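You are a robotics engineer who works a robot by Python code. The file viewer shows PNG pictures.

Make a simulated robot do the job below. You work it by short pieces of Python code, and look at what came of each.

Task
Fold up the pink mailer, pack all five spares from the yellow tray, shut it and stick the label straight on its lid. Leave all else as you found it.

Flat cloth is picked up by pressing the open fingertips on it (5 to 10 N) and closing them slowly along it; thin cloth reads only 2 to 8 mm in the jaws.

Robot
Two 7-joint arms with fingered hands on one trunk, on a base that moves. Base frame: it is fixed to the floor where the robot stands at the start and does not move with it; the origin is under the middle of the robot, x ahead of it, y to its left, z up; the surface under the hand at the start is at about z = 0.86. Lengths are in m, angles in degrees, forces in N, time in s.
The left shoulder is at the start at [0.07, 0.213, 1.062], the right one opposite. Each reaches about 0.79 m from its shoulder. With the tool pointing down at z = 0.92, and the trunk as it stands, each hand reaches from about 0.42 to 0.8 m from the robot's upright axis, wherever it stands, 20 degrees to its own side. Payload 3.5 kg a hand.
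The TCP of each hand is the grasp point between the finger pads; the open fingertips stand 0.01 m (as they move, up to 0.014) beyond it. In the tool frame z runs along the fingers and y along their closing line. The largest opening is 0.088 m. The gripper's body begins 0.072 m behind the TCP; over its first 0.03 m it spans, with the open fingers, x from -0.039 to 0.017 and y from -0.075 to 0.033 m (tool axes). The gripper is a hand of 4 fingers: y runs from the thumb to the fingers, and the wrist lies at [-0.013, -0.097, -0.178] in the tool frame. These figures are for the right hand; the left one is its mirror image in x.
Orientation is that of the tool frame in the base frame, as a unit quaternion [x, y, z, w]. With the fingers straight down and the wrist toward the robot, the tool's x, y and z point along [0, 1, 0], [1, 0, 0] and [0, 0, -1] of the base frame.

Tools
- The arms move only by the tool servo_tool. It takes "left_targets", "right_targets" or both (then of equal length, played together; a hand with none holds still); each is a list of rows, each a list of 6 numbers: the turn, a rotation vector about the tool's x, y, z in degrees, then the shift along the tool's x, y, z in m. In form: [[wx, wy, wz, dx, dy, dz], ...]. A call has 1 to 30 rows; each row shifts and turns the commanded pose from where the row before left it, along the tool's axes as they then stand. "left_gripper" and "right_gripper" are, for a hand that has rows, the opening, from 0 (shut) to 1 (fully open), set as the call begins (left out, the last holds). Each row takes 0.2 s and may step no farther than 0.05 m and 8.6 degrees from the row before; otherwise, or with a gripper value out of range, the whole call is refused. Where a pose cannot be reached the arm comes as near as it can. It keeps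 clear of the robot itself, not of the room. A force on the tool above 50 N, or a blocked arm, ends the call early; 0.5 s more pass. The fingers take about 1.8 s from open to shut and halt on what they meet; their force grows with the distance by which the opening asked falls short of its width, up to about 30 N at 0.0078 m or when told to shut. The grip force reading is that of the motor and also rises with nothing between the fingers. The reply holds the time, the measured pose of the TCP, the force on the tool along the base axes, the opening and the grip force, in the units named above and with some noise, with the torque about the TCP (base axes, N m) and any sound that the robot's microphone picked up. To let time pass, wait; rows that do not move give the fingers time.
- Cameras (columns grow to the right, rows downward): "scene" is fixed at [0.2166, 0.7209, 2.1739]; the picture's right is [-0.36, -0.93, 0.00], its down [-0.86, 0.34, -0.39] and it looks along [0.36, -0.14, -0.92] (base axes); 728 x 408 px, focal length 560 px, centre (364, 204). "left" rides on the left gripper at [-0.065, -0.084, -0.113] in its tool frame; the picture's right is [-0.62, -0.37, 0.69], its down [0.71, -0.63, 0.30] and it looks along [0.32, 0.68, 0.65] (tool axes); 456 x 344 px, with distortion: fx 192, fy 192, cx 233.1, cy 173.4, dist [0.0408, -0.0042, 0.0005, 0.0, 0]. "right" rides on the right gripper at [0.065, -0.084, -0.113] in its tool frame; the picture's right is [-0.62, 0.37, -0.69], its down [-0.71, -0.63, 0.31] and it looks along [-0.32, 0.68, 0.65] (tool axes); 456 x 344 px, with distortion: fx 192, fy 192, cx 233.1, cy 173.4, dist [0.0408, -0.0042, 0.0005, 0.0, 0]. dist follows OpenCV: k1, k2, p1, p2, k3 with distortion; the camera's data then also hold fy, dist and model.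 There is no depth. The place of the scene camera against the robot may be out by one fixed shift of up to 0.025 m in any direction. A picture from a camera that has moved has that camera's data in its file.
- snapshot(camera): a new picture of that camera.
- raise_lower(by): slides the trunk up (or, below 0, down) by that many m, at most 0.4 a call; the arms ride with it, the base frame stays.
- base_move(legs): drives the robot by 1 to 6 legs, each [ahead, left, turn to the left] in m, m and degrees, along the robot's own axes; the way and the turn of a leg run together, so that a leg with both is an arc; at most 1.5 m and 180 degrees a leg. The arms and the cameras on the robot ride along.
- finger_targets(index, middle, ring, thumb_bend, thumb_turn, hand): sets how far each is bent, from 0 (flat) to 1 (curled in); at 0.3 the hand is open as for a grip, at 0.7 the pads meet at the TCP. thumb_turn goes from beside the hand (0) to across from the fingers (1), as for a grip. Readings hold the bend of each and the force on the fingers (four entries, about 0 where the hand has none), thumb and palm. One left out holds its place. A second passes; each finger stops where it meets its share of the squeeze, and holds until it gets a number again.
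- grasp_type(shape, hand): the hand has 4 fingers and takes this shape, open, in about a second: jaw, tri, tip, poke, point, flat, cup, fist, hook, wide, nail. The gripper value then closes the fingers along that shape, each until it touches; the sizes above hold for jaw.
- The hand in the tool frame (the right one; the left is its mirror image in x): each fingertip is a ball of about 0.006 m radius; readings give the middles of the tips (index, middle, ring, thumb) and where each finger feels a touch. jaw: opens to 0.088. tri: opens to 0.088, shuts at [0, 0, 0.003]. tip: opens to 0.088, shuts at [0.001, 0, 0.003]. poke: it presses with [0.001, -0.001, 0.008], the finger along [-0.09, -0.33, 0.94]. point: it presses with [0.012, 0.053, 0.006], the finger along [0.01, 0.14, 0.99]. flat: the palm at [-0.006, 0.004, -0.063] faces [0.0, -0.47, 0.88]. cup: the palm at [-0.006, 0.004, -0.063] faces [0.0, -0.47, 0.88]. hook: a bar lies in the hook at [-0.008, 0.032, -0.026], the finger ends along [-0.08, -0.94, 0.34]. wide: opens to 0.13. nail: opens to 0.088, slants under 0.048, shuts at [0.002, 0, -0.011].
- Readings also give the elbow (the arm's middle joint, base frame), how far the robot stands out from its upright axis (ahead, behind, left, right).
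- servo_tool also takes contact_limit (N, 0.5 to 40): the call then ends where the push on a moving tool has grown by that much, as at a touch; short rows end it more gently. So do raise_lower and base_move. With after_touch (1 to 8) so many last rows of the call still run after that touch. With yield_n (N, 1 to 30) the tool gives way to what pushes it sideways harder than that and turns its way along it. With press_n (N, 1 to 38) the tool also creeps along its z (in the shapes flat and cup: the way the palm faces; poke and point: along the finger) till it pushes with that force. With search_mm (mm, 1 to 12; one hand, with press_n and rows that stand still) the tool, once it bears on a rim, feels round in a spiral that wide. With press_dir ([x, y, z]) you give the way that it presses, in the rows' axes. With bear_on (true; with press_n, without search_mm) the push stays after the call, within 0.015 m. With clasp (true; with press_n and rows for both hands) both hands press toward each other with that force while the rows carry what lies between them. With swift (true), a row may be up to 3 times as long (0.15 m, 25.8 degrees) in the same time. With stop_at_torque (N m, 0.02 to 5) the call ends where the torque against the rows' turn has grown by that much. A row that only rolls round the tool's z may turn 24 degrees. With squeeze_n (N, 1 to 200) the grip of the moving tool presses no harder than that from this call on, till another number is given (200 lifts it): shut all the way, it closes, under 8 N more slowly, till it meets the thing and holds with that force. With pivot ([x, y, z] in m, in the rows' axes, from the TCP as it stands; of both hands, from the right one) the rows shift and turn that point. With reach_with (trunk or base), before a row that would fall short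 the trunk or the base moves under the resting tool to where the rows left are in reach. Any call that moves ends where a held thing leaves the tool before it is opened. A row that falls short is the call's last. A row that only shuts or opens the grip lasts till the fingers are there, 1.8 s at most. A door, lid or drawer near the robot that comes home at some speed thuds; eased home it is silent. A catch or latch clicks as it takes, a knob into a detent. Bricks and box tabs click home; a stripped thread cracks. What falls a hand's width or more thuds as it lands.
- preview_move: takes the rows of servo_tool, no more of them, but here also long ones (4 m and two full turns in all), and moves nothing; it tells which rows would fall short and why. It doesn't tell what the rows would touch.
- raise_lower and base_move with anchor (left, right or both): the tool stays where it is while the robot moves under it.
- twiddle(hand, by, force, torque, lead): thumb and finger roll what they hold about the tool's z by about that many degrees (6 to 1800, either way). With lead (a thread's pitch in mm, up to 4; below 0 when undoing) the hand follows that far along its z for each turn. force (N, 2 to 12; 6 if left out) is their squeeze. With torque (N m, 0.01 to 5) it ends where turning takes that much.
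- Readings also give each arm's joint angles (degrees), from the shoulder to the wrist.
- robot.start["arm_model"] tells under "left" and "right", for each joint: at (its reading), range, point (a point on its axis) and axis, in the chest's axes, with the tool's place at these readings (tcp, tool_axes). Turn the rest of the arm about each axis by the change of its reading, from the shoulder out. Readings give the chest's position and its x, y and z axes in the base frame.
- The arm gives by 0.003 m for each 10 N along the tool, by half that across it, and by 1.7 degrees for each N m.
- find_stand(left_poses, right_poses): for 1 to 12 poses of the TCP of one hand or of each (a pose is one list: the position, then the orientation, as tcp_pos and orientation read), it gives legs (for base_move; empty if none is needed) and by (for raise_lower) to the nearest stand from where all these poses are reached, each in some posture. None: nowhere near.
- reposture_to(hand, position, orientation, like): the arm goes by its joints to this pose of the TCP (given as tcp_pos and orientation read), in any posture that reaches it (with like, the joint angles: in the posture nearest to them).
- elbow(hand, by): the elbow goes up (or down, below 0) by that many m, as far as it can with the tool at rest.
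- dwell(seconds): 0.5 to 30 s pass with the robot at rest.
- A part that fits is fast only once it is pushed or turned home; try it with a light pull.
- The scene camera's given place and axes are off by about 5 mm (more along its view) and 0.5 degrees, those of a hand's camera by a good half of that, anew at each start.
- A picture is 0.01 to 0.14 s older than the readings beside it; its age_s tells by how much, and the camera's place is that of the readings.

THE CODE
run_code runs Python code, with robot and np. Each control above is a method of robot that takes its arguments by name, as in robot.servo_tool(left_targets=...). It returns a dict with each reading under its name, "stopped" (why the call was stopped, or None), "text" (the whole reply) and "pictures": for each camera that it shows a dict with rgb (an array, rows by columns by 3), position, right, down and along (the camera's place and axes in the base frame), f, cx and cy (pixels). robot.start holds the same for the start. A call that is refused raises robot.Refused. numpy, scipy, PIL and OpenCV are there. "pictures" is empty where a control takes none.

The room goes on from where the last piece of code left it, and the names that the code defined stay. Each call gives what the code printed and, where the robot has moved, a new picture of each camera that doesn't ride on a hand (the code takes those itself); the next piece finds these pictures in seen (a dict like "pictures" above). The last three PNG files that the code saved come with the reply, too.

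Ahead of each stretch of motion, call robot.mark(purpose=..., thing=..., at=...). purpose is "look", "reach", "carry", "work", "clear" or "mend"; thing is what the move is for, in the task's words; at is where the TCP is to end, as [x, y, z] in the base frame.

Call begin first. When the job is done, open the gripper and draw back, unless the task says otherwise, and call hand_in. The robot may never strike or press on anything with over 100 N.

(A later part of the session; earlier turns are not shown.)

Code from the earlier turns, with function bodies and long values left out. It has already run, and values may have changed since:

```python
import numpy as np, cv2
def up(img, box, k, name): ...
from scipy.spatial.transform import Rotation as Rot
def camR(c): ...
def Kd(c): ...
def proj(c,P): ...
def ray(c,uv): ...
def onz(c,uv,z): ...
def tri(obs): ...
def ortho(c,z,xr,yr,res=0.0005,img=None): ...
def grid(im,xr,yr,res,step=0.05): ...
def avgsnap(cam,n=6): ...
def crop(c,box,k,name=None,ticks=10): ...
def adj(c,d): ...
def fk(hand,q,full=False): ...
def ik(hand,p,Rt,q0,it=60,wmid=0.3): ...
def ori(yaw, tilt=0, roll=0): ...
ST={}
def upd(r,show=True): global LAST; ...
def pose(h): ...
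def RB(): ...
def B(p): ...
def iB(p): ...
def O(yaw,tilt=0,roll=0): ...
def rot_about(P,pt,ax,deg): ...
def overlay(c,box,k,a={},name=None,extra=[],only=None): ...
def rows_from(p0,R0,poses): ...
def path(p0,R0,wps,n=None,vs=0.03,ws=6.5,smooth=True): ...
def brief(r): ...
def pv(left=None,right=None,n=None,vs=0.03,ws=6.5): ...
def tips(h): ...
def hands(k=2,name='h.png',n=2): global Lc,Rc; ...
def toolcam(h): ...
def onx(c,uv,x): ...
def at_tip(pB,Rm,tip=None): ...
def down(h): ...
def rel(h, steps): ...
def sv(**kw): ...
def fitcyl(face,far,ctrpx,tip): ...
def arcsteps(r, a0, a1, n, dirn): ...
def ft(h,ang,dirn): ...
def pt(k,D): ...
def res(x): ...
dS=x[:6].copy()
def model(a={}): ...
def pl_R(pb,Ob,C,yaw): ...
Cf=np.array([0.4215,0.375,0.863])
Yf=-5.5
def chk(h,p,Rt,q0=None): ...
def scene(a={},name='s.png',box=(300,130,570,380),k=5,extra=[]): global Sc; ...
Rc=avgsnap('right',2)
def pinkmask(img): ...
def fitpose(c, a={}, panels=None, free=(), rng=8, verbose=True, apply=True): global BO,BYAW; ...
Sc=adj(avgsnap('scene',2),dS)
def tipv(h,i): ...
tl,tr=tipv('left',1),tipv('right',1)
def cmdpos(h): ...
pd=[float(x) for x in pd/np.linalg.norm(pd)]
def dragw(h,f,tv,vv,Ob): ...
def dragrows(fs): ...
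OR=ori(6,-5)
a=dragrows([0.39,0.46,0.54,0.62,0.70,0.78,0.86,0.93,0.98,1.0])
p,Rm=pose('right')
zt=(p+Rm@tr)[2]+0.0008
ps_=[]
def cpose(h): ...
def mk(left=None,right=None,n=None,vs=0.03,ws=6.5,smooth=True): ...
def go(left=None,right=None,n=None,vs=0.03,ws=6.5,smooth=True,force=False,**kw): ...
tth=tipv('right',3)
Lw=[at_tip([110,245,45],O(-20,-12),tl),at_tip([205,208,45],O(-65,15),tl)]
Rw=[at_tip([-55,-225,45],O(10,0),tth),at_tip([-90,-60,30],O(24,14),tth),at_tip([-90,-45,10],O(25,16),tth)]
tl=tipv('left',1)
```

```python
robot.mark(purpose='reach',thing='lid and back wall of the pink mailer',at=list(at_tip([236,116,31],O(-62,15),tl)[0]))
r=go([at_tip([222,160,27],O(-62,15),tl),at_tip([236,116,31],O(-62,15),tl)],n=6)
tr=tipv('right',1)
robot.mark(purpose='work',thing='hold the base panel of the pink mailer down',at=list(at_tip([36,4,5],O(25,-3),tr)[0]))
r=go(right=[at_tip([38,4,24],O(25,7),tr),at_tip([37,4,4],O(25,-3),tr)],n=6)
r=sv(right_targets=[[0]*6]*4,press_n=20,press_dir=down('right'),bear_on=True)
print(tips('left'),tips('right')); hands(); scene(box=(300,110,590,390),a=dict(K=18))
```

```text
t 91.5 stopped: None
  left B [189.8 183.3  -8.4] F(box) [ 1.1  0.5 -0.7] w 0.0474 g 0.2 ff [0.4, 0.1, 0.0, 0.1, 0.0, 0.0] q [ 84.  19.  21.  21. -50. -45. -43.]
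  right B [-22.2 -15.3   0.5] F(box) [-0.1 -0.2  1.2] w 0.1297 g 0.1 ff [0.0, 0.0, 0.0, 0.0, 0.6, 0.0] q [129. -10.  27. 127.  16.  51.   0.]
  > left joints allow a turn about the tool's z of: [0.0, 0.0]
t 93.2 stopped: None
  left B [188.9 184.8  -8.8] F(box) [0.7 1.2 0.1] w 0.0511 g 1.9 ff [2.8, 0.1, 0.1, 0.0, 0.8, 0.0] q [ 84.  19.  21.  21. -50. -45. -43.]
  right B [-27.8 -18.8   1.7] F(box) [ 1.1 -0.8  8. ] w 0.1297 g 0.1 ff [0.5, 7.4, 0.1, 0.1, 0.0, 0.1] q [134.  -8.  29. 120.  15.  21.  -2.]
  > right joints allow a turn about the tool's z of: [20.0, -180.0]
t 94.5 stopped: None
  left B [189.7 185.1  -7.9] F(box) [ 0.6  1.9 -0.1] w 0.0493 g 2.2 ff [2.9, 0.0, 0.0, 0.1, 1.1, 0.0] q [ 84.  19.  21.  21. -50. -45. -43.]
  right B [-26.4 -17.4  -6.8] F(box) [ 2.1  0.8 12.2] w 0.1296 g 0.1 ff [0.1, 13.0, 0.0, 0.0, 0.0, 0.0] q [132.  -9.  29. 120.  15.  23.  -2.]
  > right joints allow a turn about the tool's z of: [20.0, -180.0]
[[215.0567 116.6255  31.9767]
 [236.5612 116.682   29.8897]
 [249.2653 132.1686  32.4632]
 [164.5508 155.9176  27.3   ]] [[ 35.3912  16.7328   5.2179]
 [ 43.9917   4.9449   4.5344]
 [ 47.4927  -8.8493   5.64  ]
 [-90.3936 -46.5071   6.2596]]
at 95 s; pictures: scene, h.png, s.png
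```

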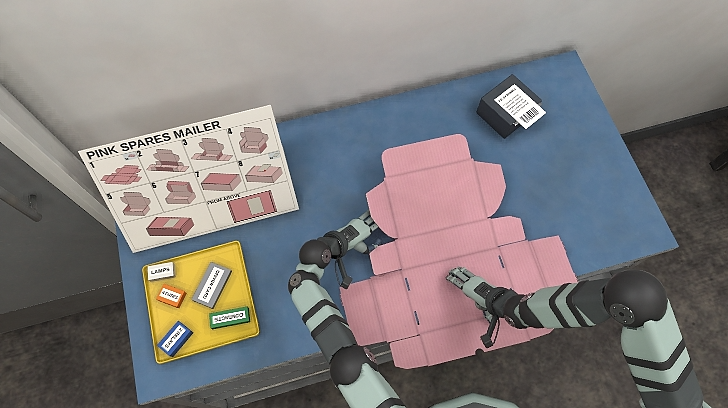

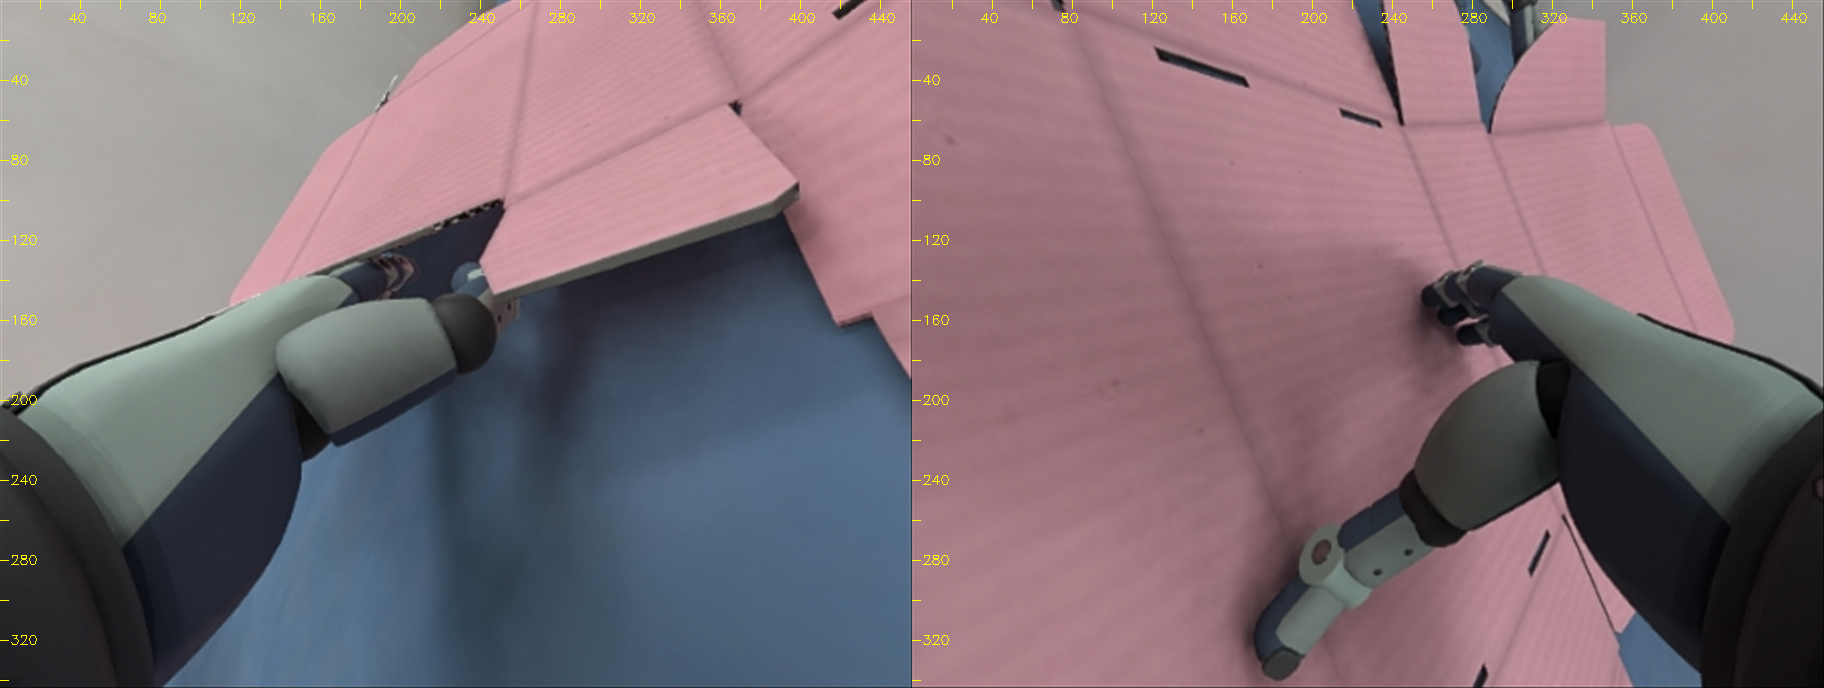

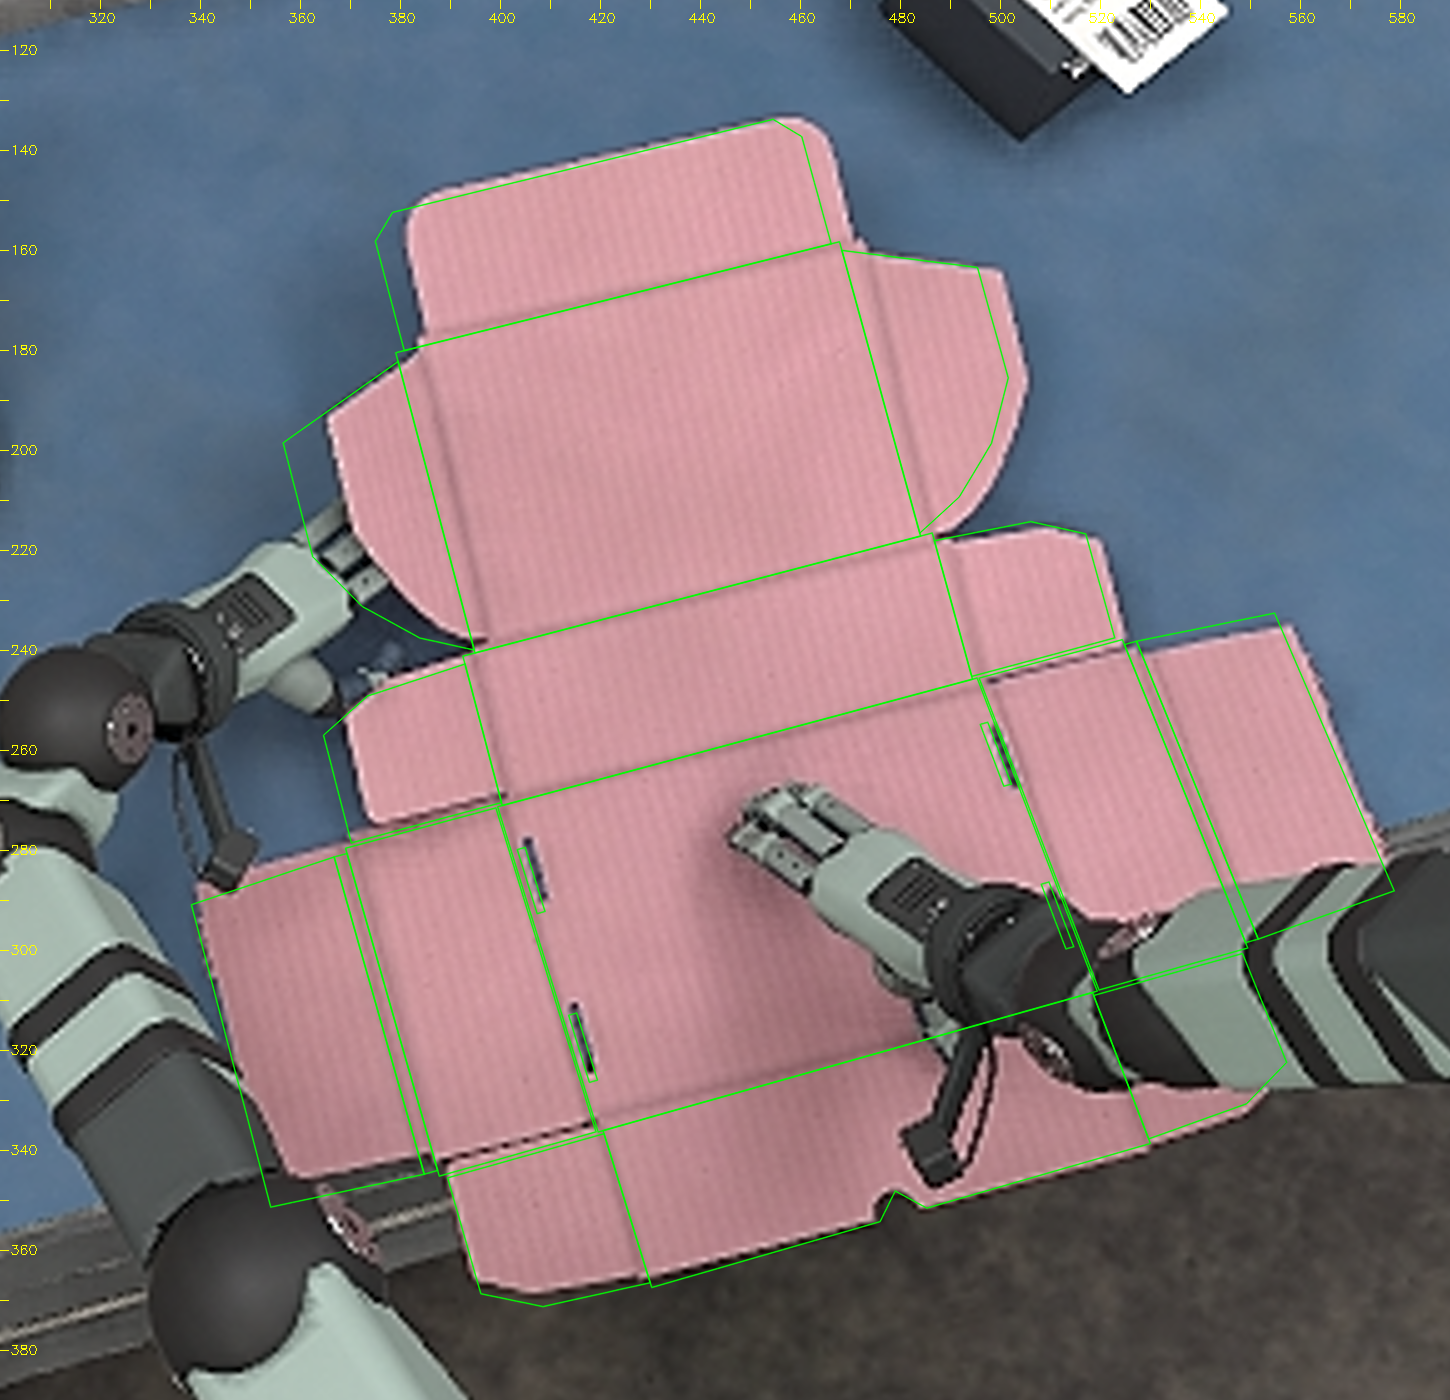

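```python
a=fitpose(Sc,dict(K=20,lid=4,dL=15),free=('K','lid','dL','SL','eKL'),rng=8)
print(a)
overlay(Sc,(300,110,590,390),5,a,name='s.png'); overlay(Rc,(0,0,456,344),3,a,name='a.png'); overlay(Lc,(100,0,456,260),4,a,name='b.png')
```

```text
fit [ 0.6 -2.7 -1.8 15.5  4.8 30.4 -1.9 15.6] n 130 med 0.3
BO [0.4204 0.3757 0.863 ] yaw -8.11
{'K': np.float64(15.488424911594102), 'lid': np.float64(4.841974603505329), 'dL': np.float64(30.356822454565798), 'SL': np.float64(-1.949155624549858), 'eKL': np.float64(15.64776349205044)}
at 95 s; pictures: s.png, a.png, b.png
```

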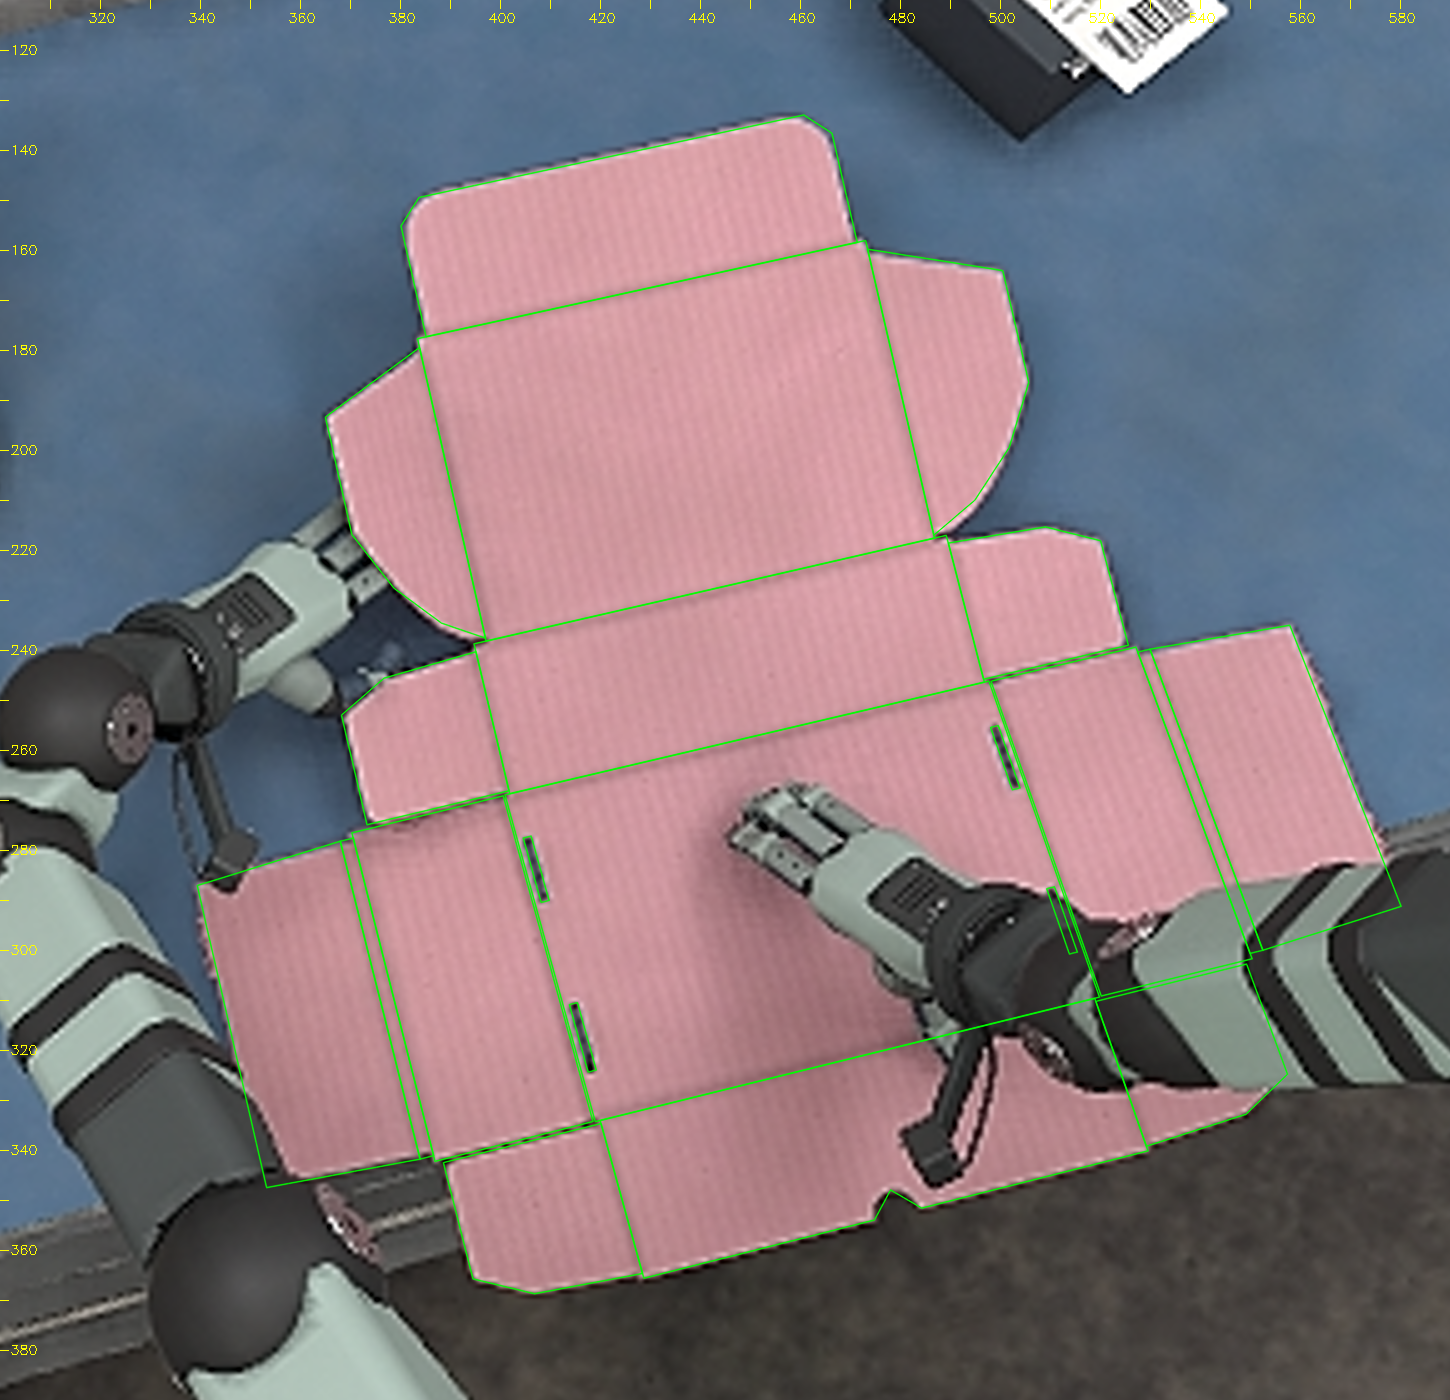

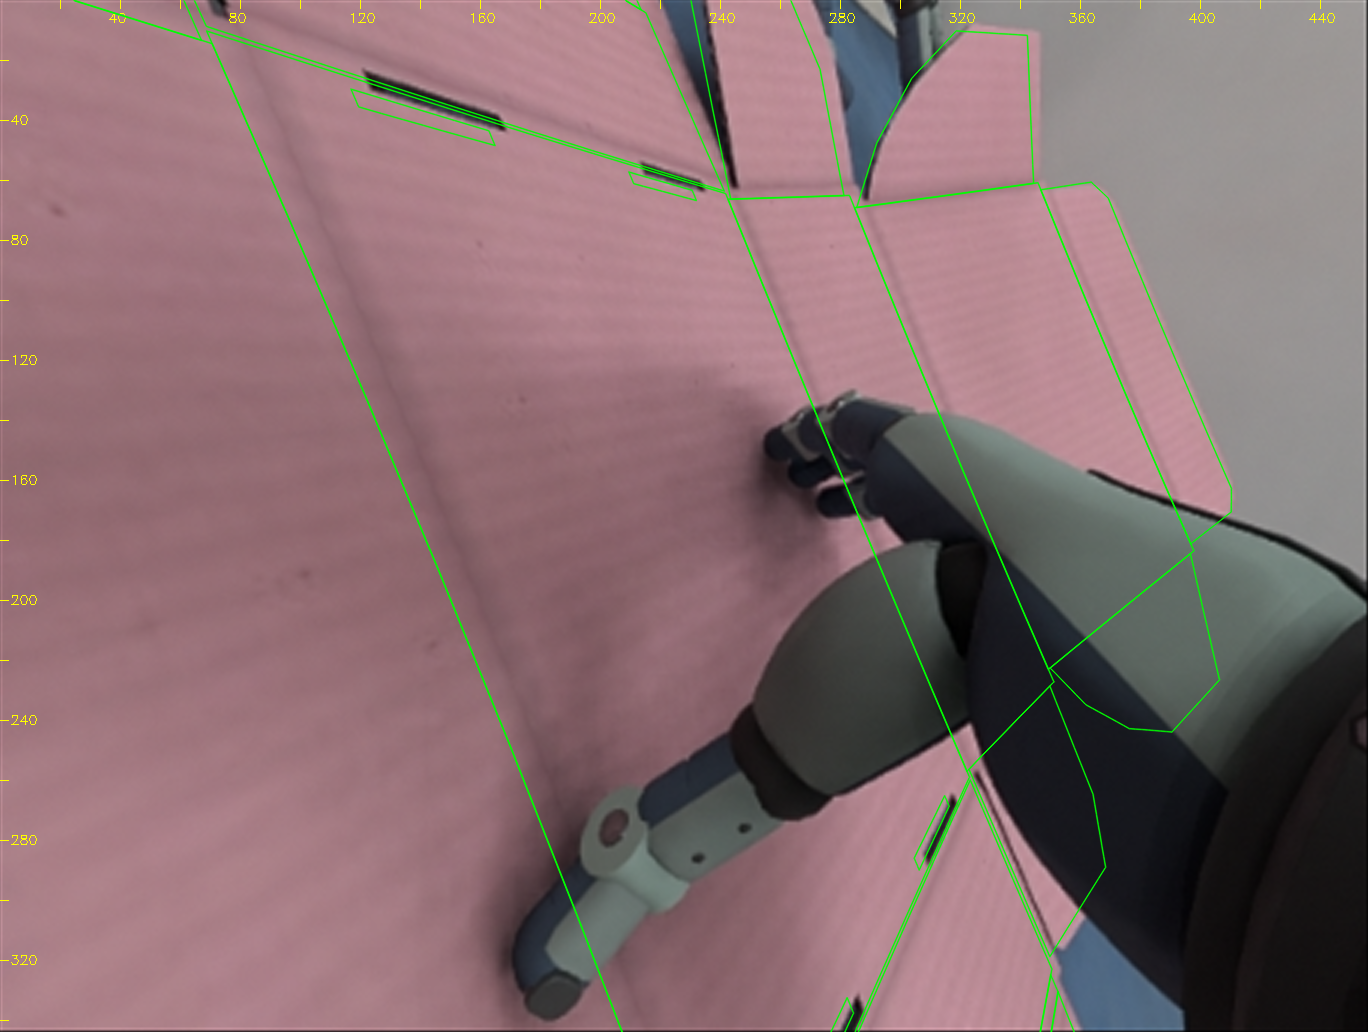

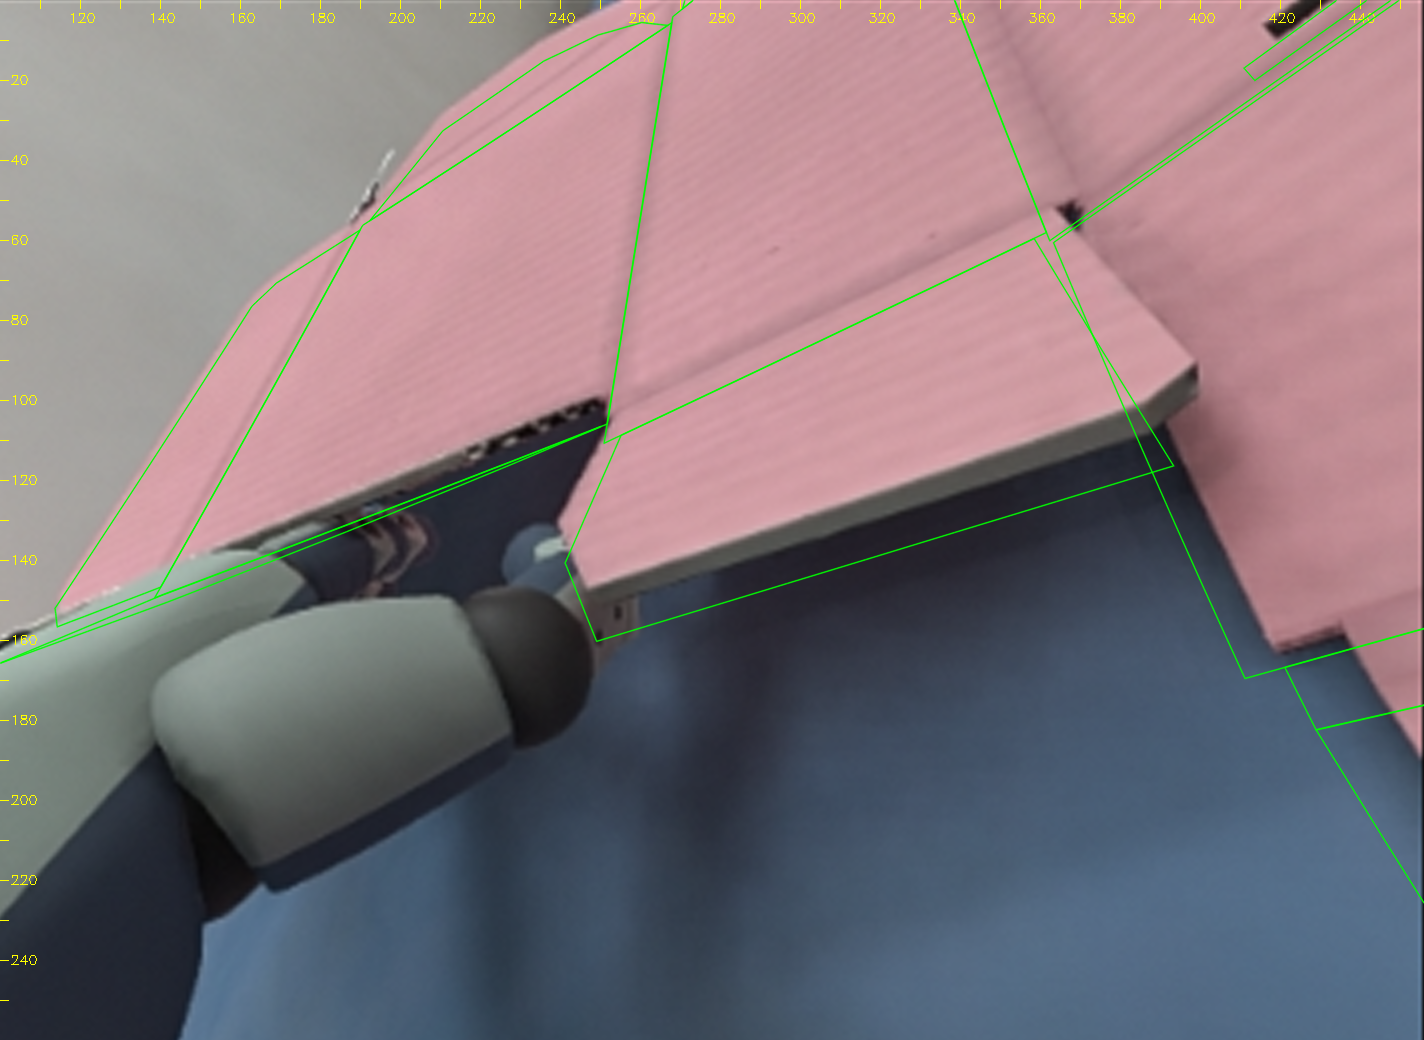

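```python
def keypts(h,p,Rm):
    sg=1 if h=='right' else -1
    K={'cam':(0.065*sg,-0.084,-0.113),'wrist':(-0.013*sg,-0.097,-0.178),'thumb':ST[h+'_fingertips'][3],'idx':ST[h+'_fingertips'][0]}
    return {k:np.round(iB(p+Rm@np.array(v))) for k,v in K.items()}
tl=tipv('left',1); t0=tips('left')[1]; print(t0)
def backpose(psi,r,v,hd,tilt,rho):
    tip=[81.5+r*np.cos(np.radians(psi)),v,r*np.sin(np.radians(psi))]
    return at_tip(tip,RB()@Rot.from_euler('y',-rho,degrees=True).as_matrix()@ori(hd,tilt),tl)
WP=[(22,154,110,-63,24,8),(35,150,102,-68,30,20),(60,140,100,-72,32,43),(90,130,100,-76,32,70),(105,125,100,-78,32,84),(118,122,100,-80,32,94)]
q=None
for w in WP:
    p,Rm=backpose(*w); print(w,keypts('left',p,Rm)); q=chk('left',p,Rm,q)
pv([backpose(*w) for w in WP])
```

```text
[231.7578 126.6852  29.8897]
(22, 154, 110, -63, 24, 8) {'cam': array([ 67., 253.,  54.]), 'wrist': array([111., 322., 115.]), 'thumb': array([156., 149.,  34.]), 'idx': array([203., 111.,  55.])}
l [ 84.  25.  36.  33. -44. -41. -66.] err 0.000 0.0 margin 31
(35, 150, 102, -68, 30, 20) {'cam': array([ 70., 258.,  35.]), 'wrist': array([106., 328., 101.]), 'thumb': array([149., 146.,  44.]), 'idx': array([184., 104.,  78.])}
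l [ 78.  27.  54.  33. -43. -47. -86.] err 0.000 0.0 margin 31
(60, 140, 100, -72, 32, 43) {'cam': array([ 61., 266.,  24.]), 'wrist': array([ 72., 333., 101.]), 'thumb': array([121., 148.,  62.]), 'idx': array([137., 104., 106.])}
l [  81.   35.   49.   49.  -55.  -38. -105.] err 0.000 0.0 margin 29
(90, 130, 100, -76, 32, 70) {'cam': array([ 49., 275.,  14.]), 'wrist': array([ 26., 338.,  91.]), 'thumb': array([ 83., 152.,  66.]), 'idx': array([ 75., 105., 110.])}
l [  84.   42.   46.   65.  -63.  -34. -136.] err 0.000 0.0 margin 21
(105, 125, 100, -78, 32, 84) {'cam': array([ 47., 279.,   6.]), 'wrist': array([  6., 339.,  78.]), 'thumb': array([ 66., 154.,  61.]), 'idx': array([ 48., 106., 100.])}
l [  81.   45.   46.   69.  -68.  -36. -151.] err 0.000 0.0 margin 16
(118, 122, 100, -80, 32, 94) {'cam': array([ 41., 283.,   1.]), 'wrist': array([-12., 341.,  66.]), 'thumb': array([ 51., 156.,  54.]), 'idx': array([ 27., 107.,  87.])}
l [  80.   46.   45.   72.  -71.  -36. -163.] err 0.000 0.0 margin 9
rows 18
every row is in reach
left fingertips at the last pose, as now bent (base frame): [[0.462, 0.477, 0.949], [0.458, 0.471, 0.97], [0.459, 0.482, 0.987], [0.492, 0.523, 0.916]]
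at 95 s; pictures: scene
```

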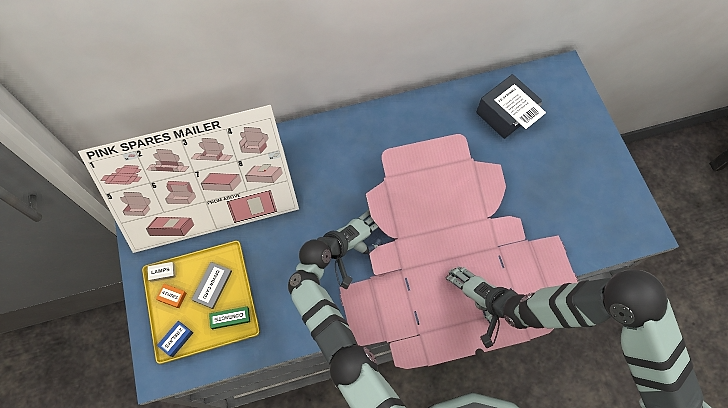

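```python
WP=[(22,154,112,-65,22,6),(35,152,104,-75,28,18),(60,145,100,-88,30,38),(90,135,98,-94,30,62),(105,130,98,-96,30,74),(118,128,98,-97,30,84)]
q=None
for w in WP:
    p,Rm=backpose(*w); k=keypts('left',p,Rm); ps=np.radians(w[0]); nrm=np.array([-np.sin(ps),0,np.cos(ps)])
    mcp=iB(p+Rm@np.array([-0.008,0.03,-0.07]))
    print(w,k,'n thumb %.0f mcp %.0f'%((k['thumb']-[81.5,0,0])@nrm,(mcp-[81.5,0,0])@nrm),'v mcp %.0f'%mcp[1]); q=chk('left',p,Rm,q)
pv([backpose(*w) for w in WP])
```

```text
(22, 154, 112, -65, 22, 6) {'cam': array([ 72., 259.,  67.]), 'wrist': array([121., 325., 128.]), 'thumb': array([156., 154.,  39.]), 'idx': array([203., 113.,  56.])} n thumb 8 mcp 40 v mcp 173
l [ 84.  24.  41.  32. -37. -49. -70.] err 0.000 0.0 margin 30
(35, 152, 104, -75, 28, 18) {'cam': array([ 87., 277.,  53.]), 'wrist': array([133., 337., 122.]), 'thumb': array([154., 156.,  51.]), 'idx': array([186., 109.,  80.])} n thumb 0 mcp 30 v mcp 175
l [  78.   23.   69.   24.  -16.  -66. -106.] err 0.000 0.0 margin 22
(60, 145, 100, -88, 30, 38) {'cam': array([ 91., 296.,  74.]), 'wrist': array([121., 342., 160.]), 'thumb': array([129., 164.,  80.]), 'idx': array([139., 110., 113.])} n thumb -1 mcp 24 v mcp 178
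l [  83.   29.   59.   34.  -38.  -65. -109.] err 0.000 0.0 margin 32
(90, 135, 98, -94, 30, 62) {'cam': array([ 55., 301.,  81.]), 'wrist': array([ 49., 340., 175.]), 'thumb': array([ 81., 166.,  90.]), 'idx': array([ 73., 110., 119.])} n thumb 1 mcp 21 v mcp 178
l [ 105.   37.   23.   68.  -58.  -37. -128.] err 0.000 0.0 margin 26
(105, 130, 98, -96, 30, 74) {'cam': array([ 36., 303.,  74.]), 'wrist': array([ 10., 339., 167.]), 'thumb': array([ 57., 168.,  83.]), 'idx': array([ 44., 110., 108.])} n thumb 2 mcp 20 v mcp 178
l [ 112.   38.   13.   81.  -62.  -28. -145.] err 0.000 0.0 margin 22
(118, 128, 98, -97, 30, 84) {'cam': array([ 19., 304.,  64.]), 'wrist': array([-22., 338., 151.]), 'thumb': array([ 38., 168.,  74.]), 'idx': array([ 20., 111.,  95.])} n thumb 4 mcp 19 v mcp 178
l [ 114.   38.    7.   89.  -66.  -23. -160.] err 0.000 0.0 margin 12
rows 17
every row is in reach
left fingertips at the last pose, as now bent (base frame): [[0.456, 0.482, 0.958], [0.455, 0.47, 0.975], [0.458, 0.475, 0.995], [0.481, 0.537, 0.937]]
at 95 s; pictures: scene
```

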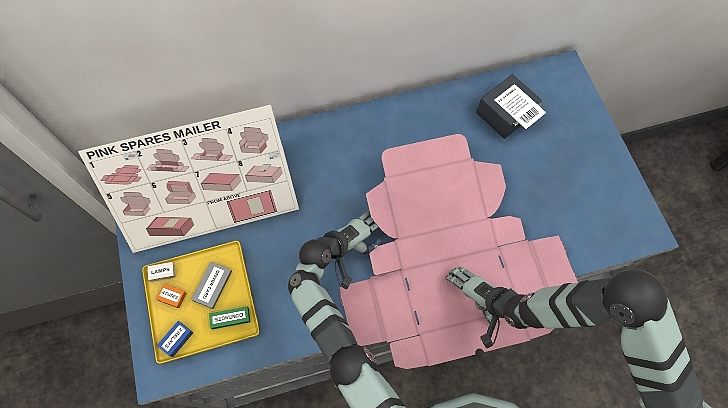

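```python
robot.mark(purpose='work',thing='fold up the back wall of the pink mailer',at=list(backpose(*WP[-1])[0]))
r=go([backpose(*w) for w in WP[:3]],n=12)
print(tips('left'),tips('right'))
Sc=adj(avgsnap('scene',3),dS)
a=fitpose(Sc,dict(K=60,lid=6,dL=25),free=('K','lid','dL'),rng=10); print(a)
overlay(Sc,(300,110,590,390),4,a,name='s.png'); hands()
```

```text
t 96.4 stopped: stopped in row 7 (left hand): the held thing left the tool; the commanded pose is now the measured one
  left B [194.  172.8  20.7] F(box) [ 1.5  0.3 -1.3] w 0.0498 g 1.6 ff [2.5, 0.1, 0.0, 0.1, 0.0, 0.1] q [ 76.  21.  57.  18. -38. -62. -80.]
  right B [-26.9 -14.4  -6.7] F(box) [ 0.5 -0.8 19.2] w 0.1296 g 0.1 ff [0.0, 19.1, 0.0, 0.0, 0.1, 0.1] q [132.  -9.  28. 120.  15.  24.  -2.]
  > left joints allow a turn about the tool's z of: [0.0, 0.0]
  > stopped in row 7 (left hand): the held thing left the tool; the commanded pose is now the measured one
[[192.6054 109.6176  75.4875]
 [212.5745 106.1248  80.0456]
 [226.8851 119.6399  84.5619]
 [154.2063 154.9533  49.3772]] [[ 33.5421  21.5298   6.7214]
 [ 41.7214   9.3979   5.2986]
 [ 46.4387  -3.6605   7.1601]
 [-89.2902 -45.648    7.0561]]
fit [-1.  -0.5  0.  34.6 41.7 -1.4] n 61 med 0.19
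BO [0.4194 0.3751 0.863 ] yaw -8.1
{'K': np.float64(34.60608247050583), 'lid': np.float64(41.67523017050434), 'dL': np.float64(-1.3955501122753173)}
at 96 s; pictures: scene, s.png, h.png
```

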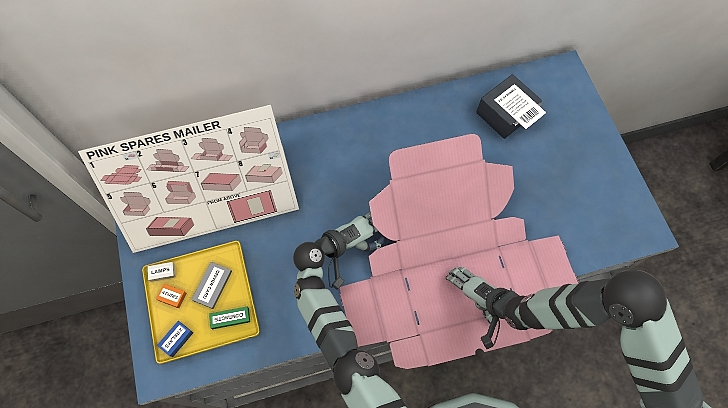

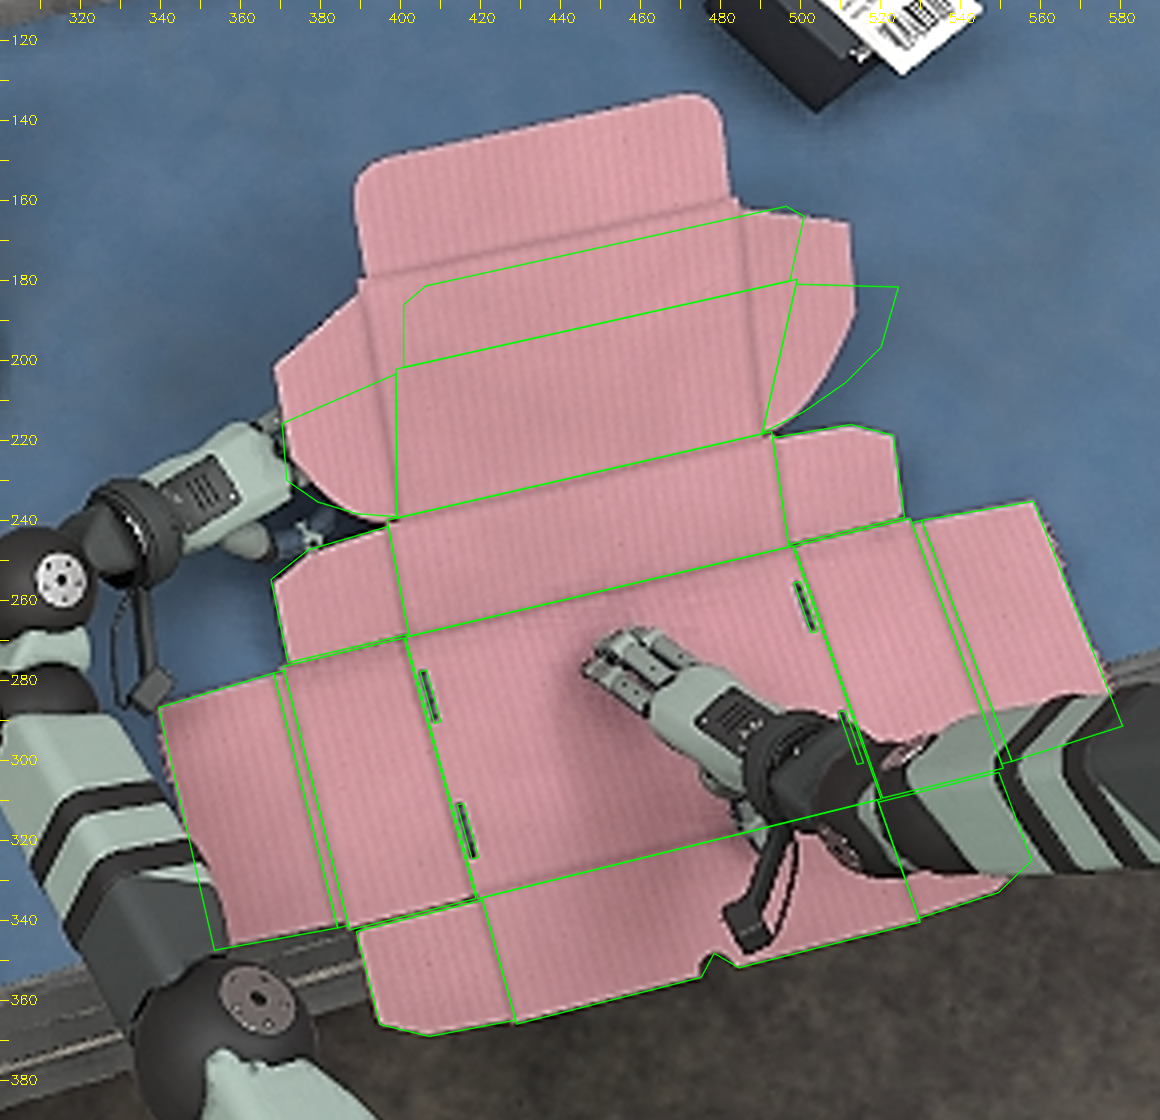

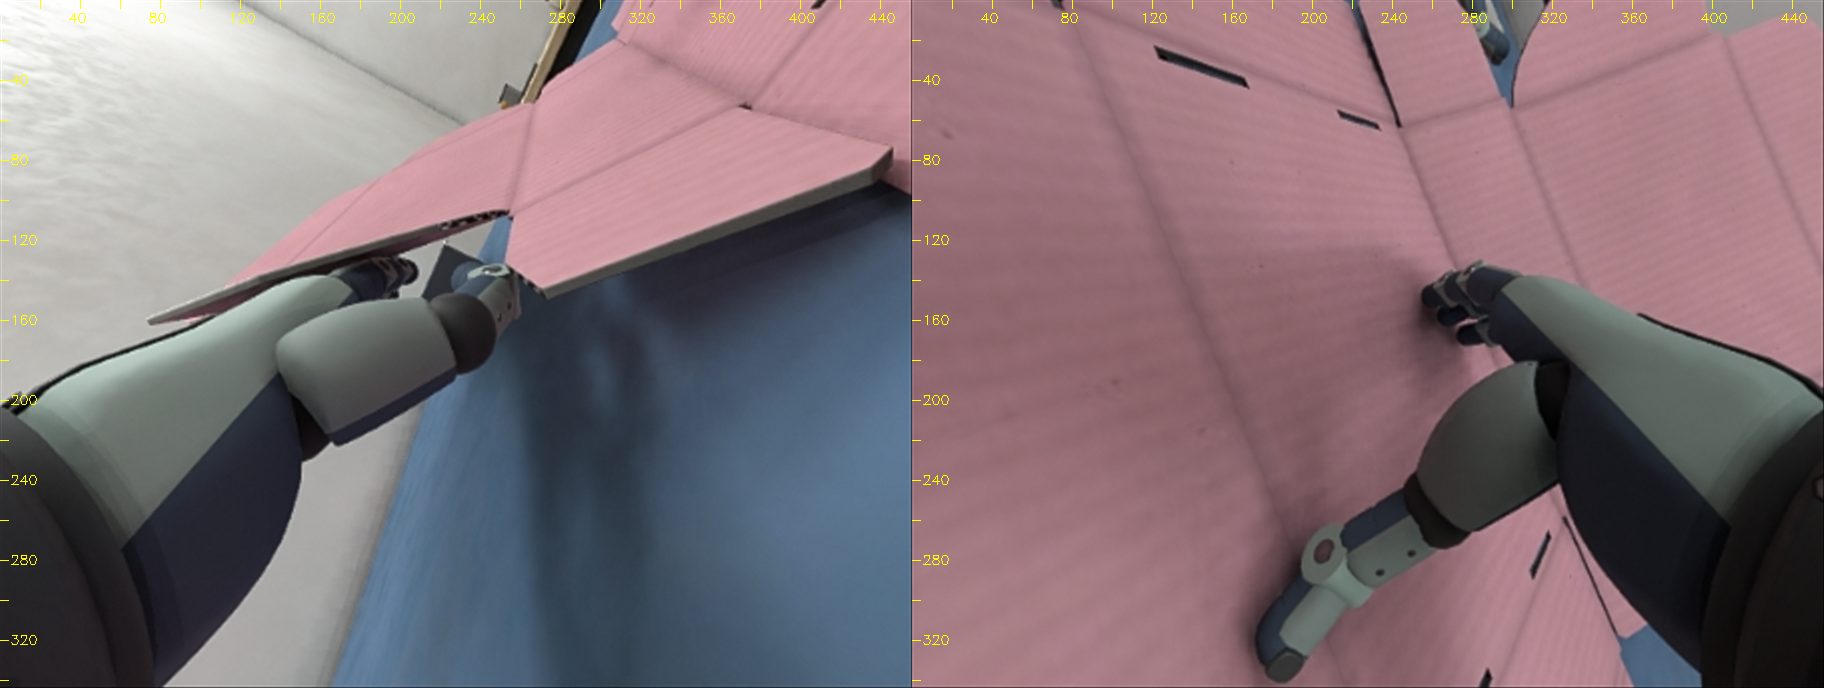

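```python
r=go([backpose(*w) for w in WP[2:5]],n=14)
print(tips('left'),tips('right'))
Sc=adj(avgsnap('scene',3),dS)
a=fitpose(Sc,dict(K=104,lid=8,dL=25),free=('K','lid'),rng=10,apply=False); print(a)
overlay(Sc,(300,110,590,390),4,a,name='s.png'); hands()
```

```text
t 100.2 stopped: None
  left B [ 99.7 167.  108.6] F(box) [1.2 0.3 1.7] w 0.0504 g 1.0 ff [2.0, 0.0, 0.0, 0.1, 0.0, 0.0] q [ 112.   36.   10.   82.  -64.  -26. -144.]
  right B [-24.5 -13.8  -6.1] F(box) [ 2.  -0.  19.9] w 0.1296 g 0.1 ff [0.0, 19.7, 0.1, 0.0, 0.0, 0.0] q [132.  -9.  28. 120.  15.  25.  -2.]
  > left joints allow a turn about the tool's z of: [60.0, -170.0]
[[ 40.5856 108.5101 111.0119]
 [ 44.505   96.7504 126.6435]
 [ 49.3242 102.954  145.2484]
 [ 53.649  166.3634  84.193 ]] [[ 35.8108  22.2403   7.5142]
 [ 42.6381  10.6645   5.9913]
 [ 48.7695  -2.9179   7.9668]
 [-86.8525 -45.2463   7.4619]]
fit [ -0.3   0.7  -0.  104.6   0. ] n 295 med 0.13
{'K': np.float64(104.57738843432399), 'lid': np.float64(0.04450455759462896), 'dL': 25}
at 100 s; pictures: scene, s.png, h.png
```

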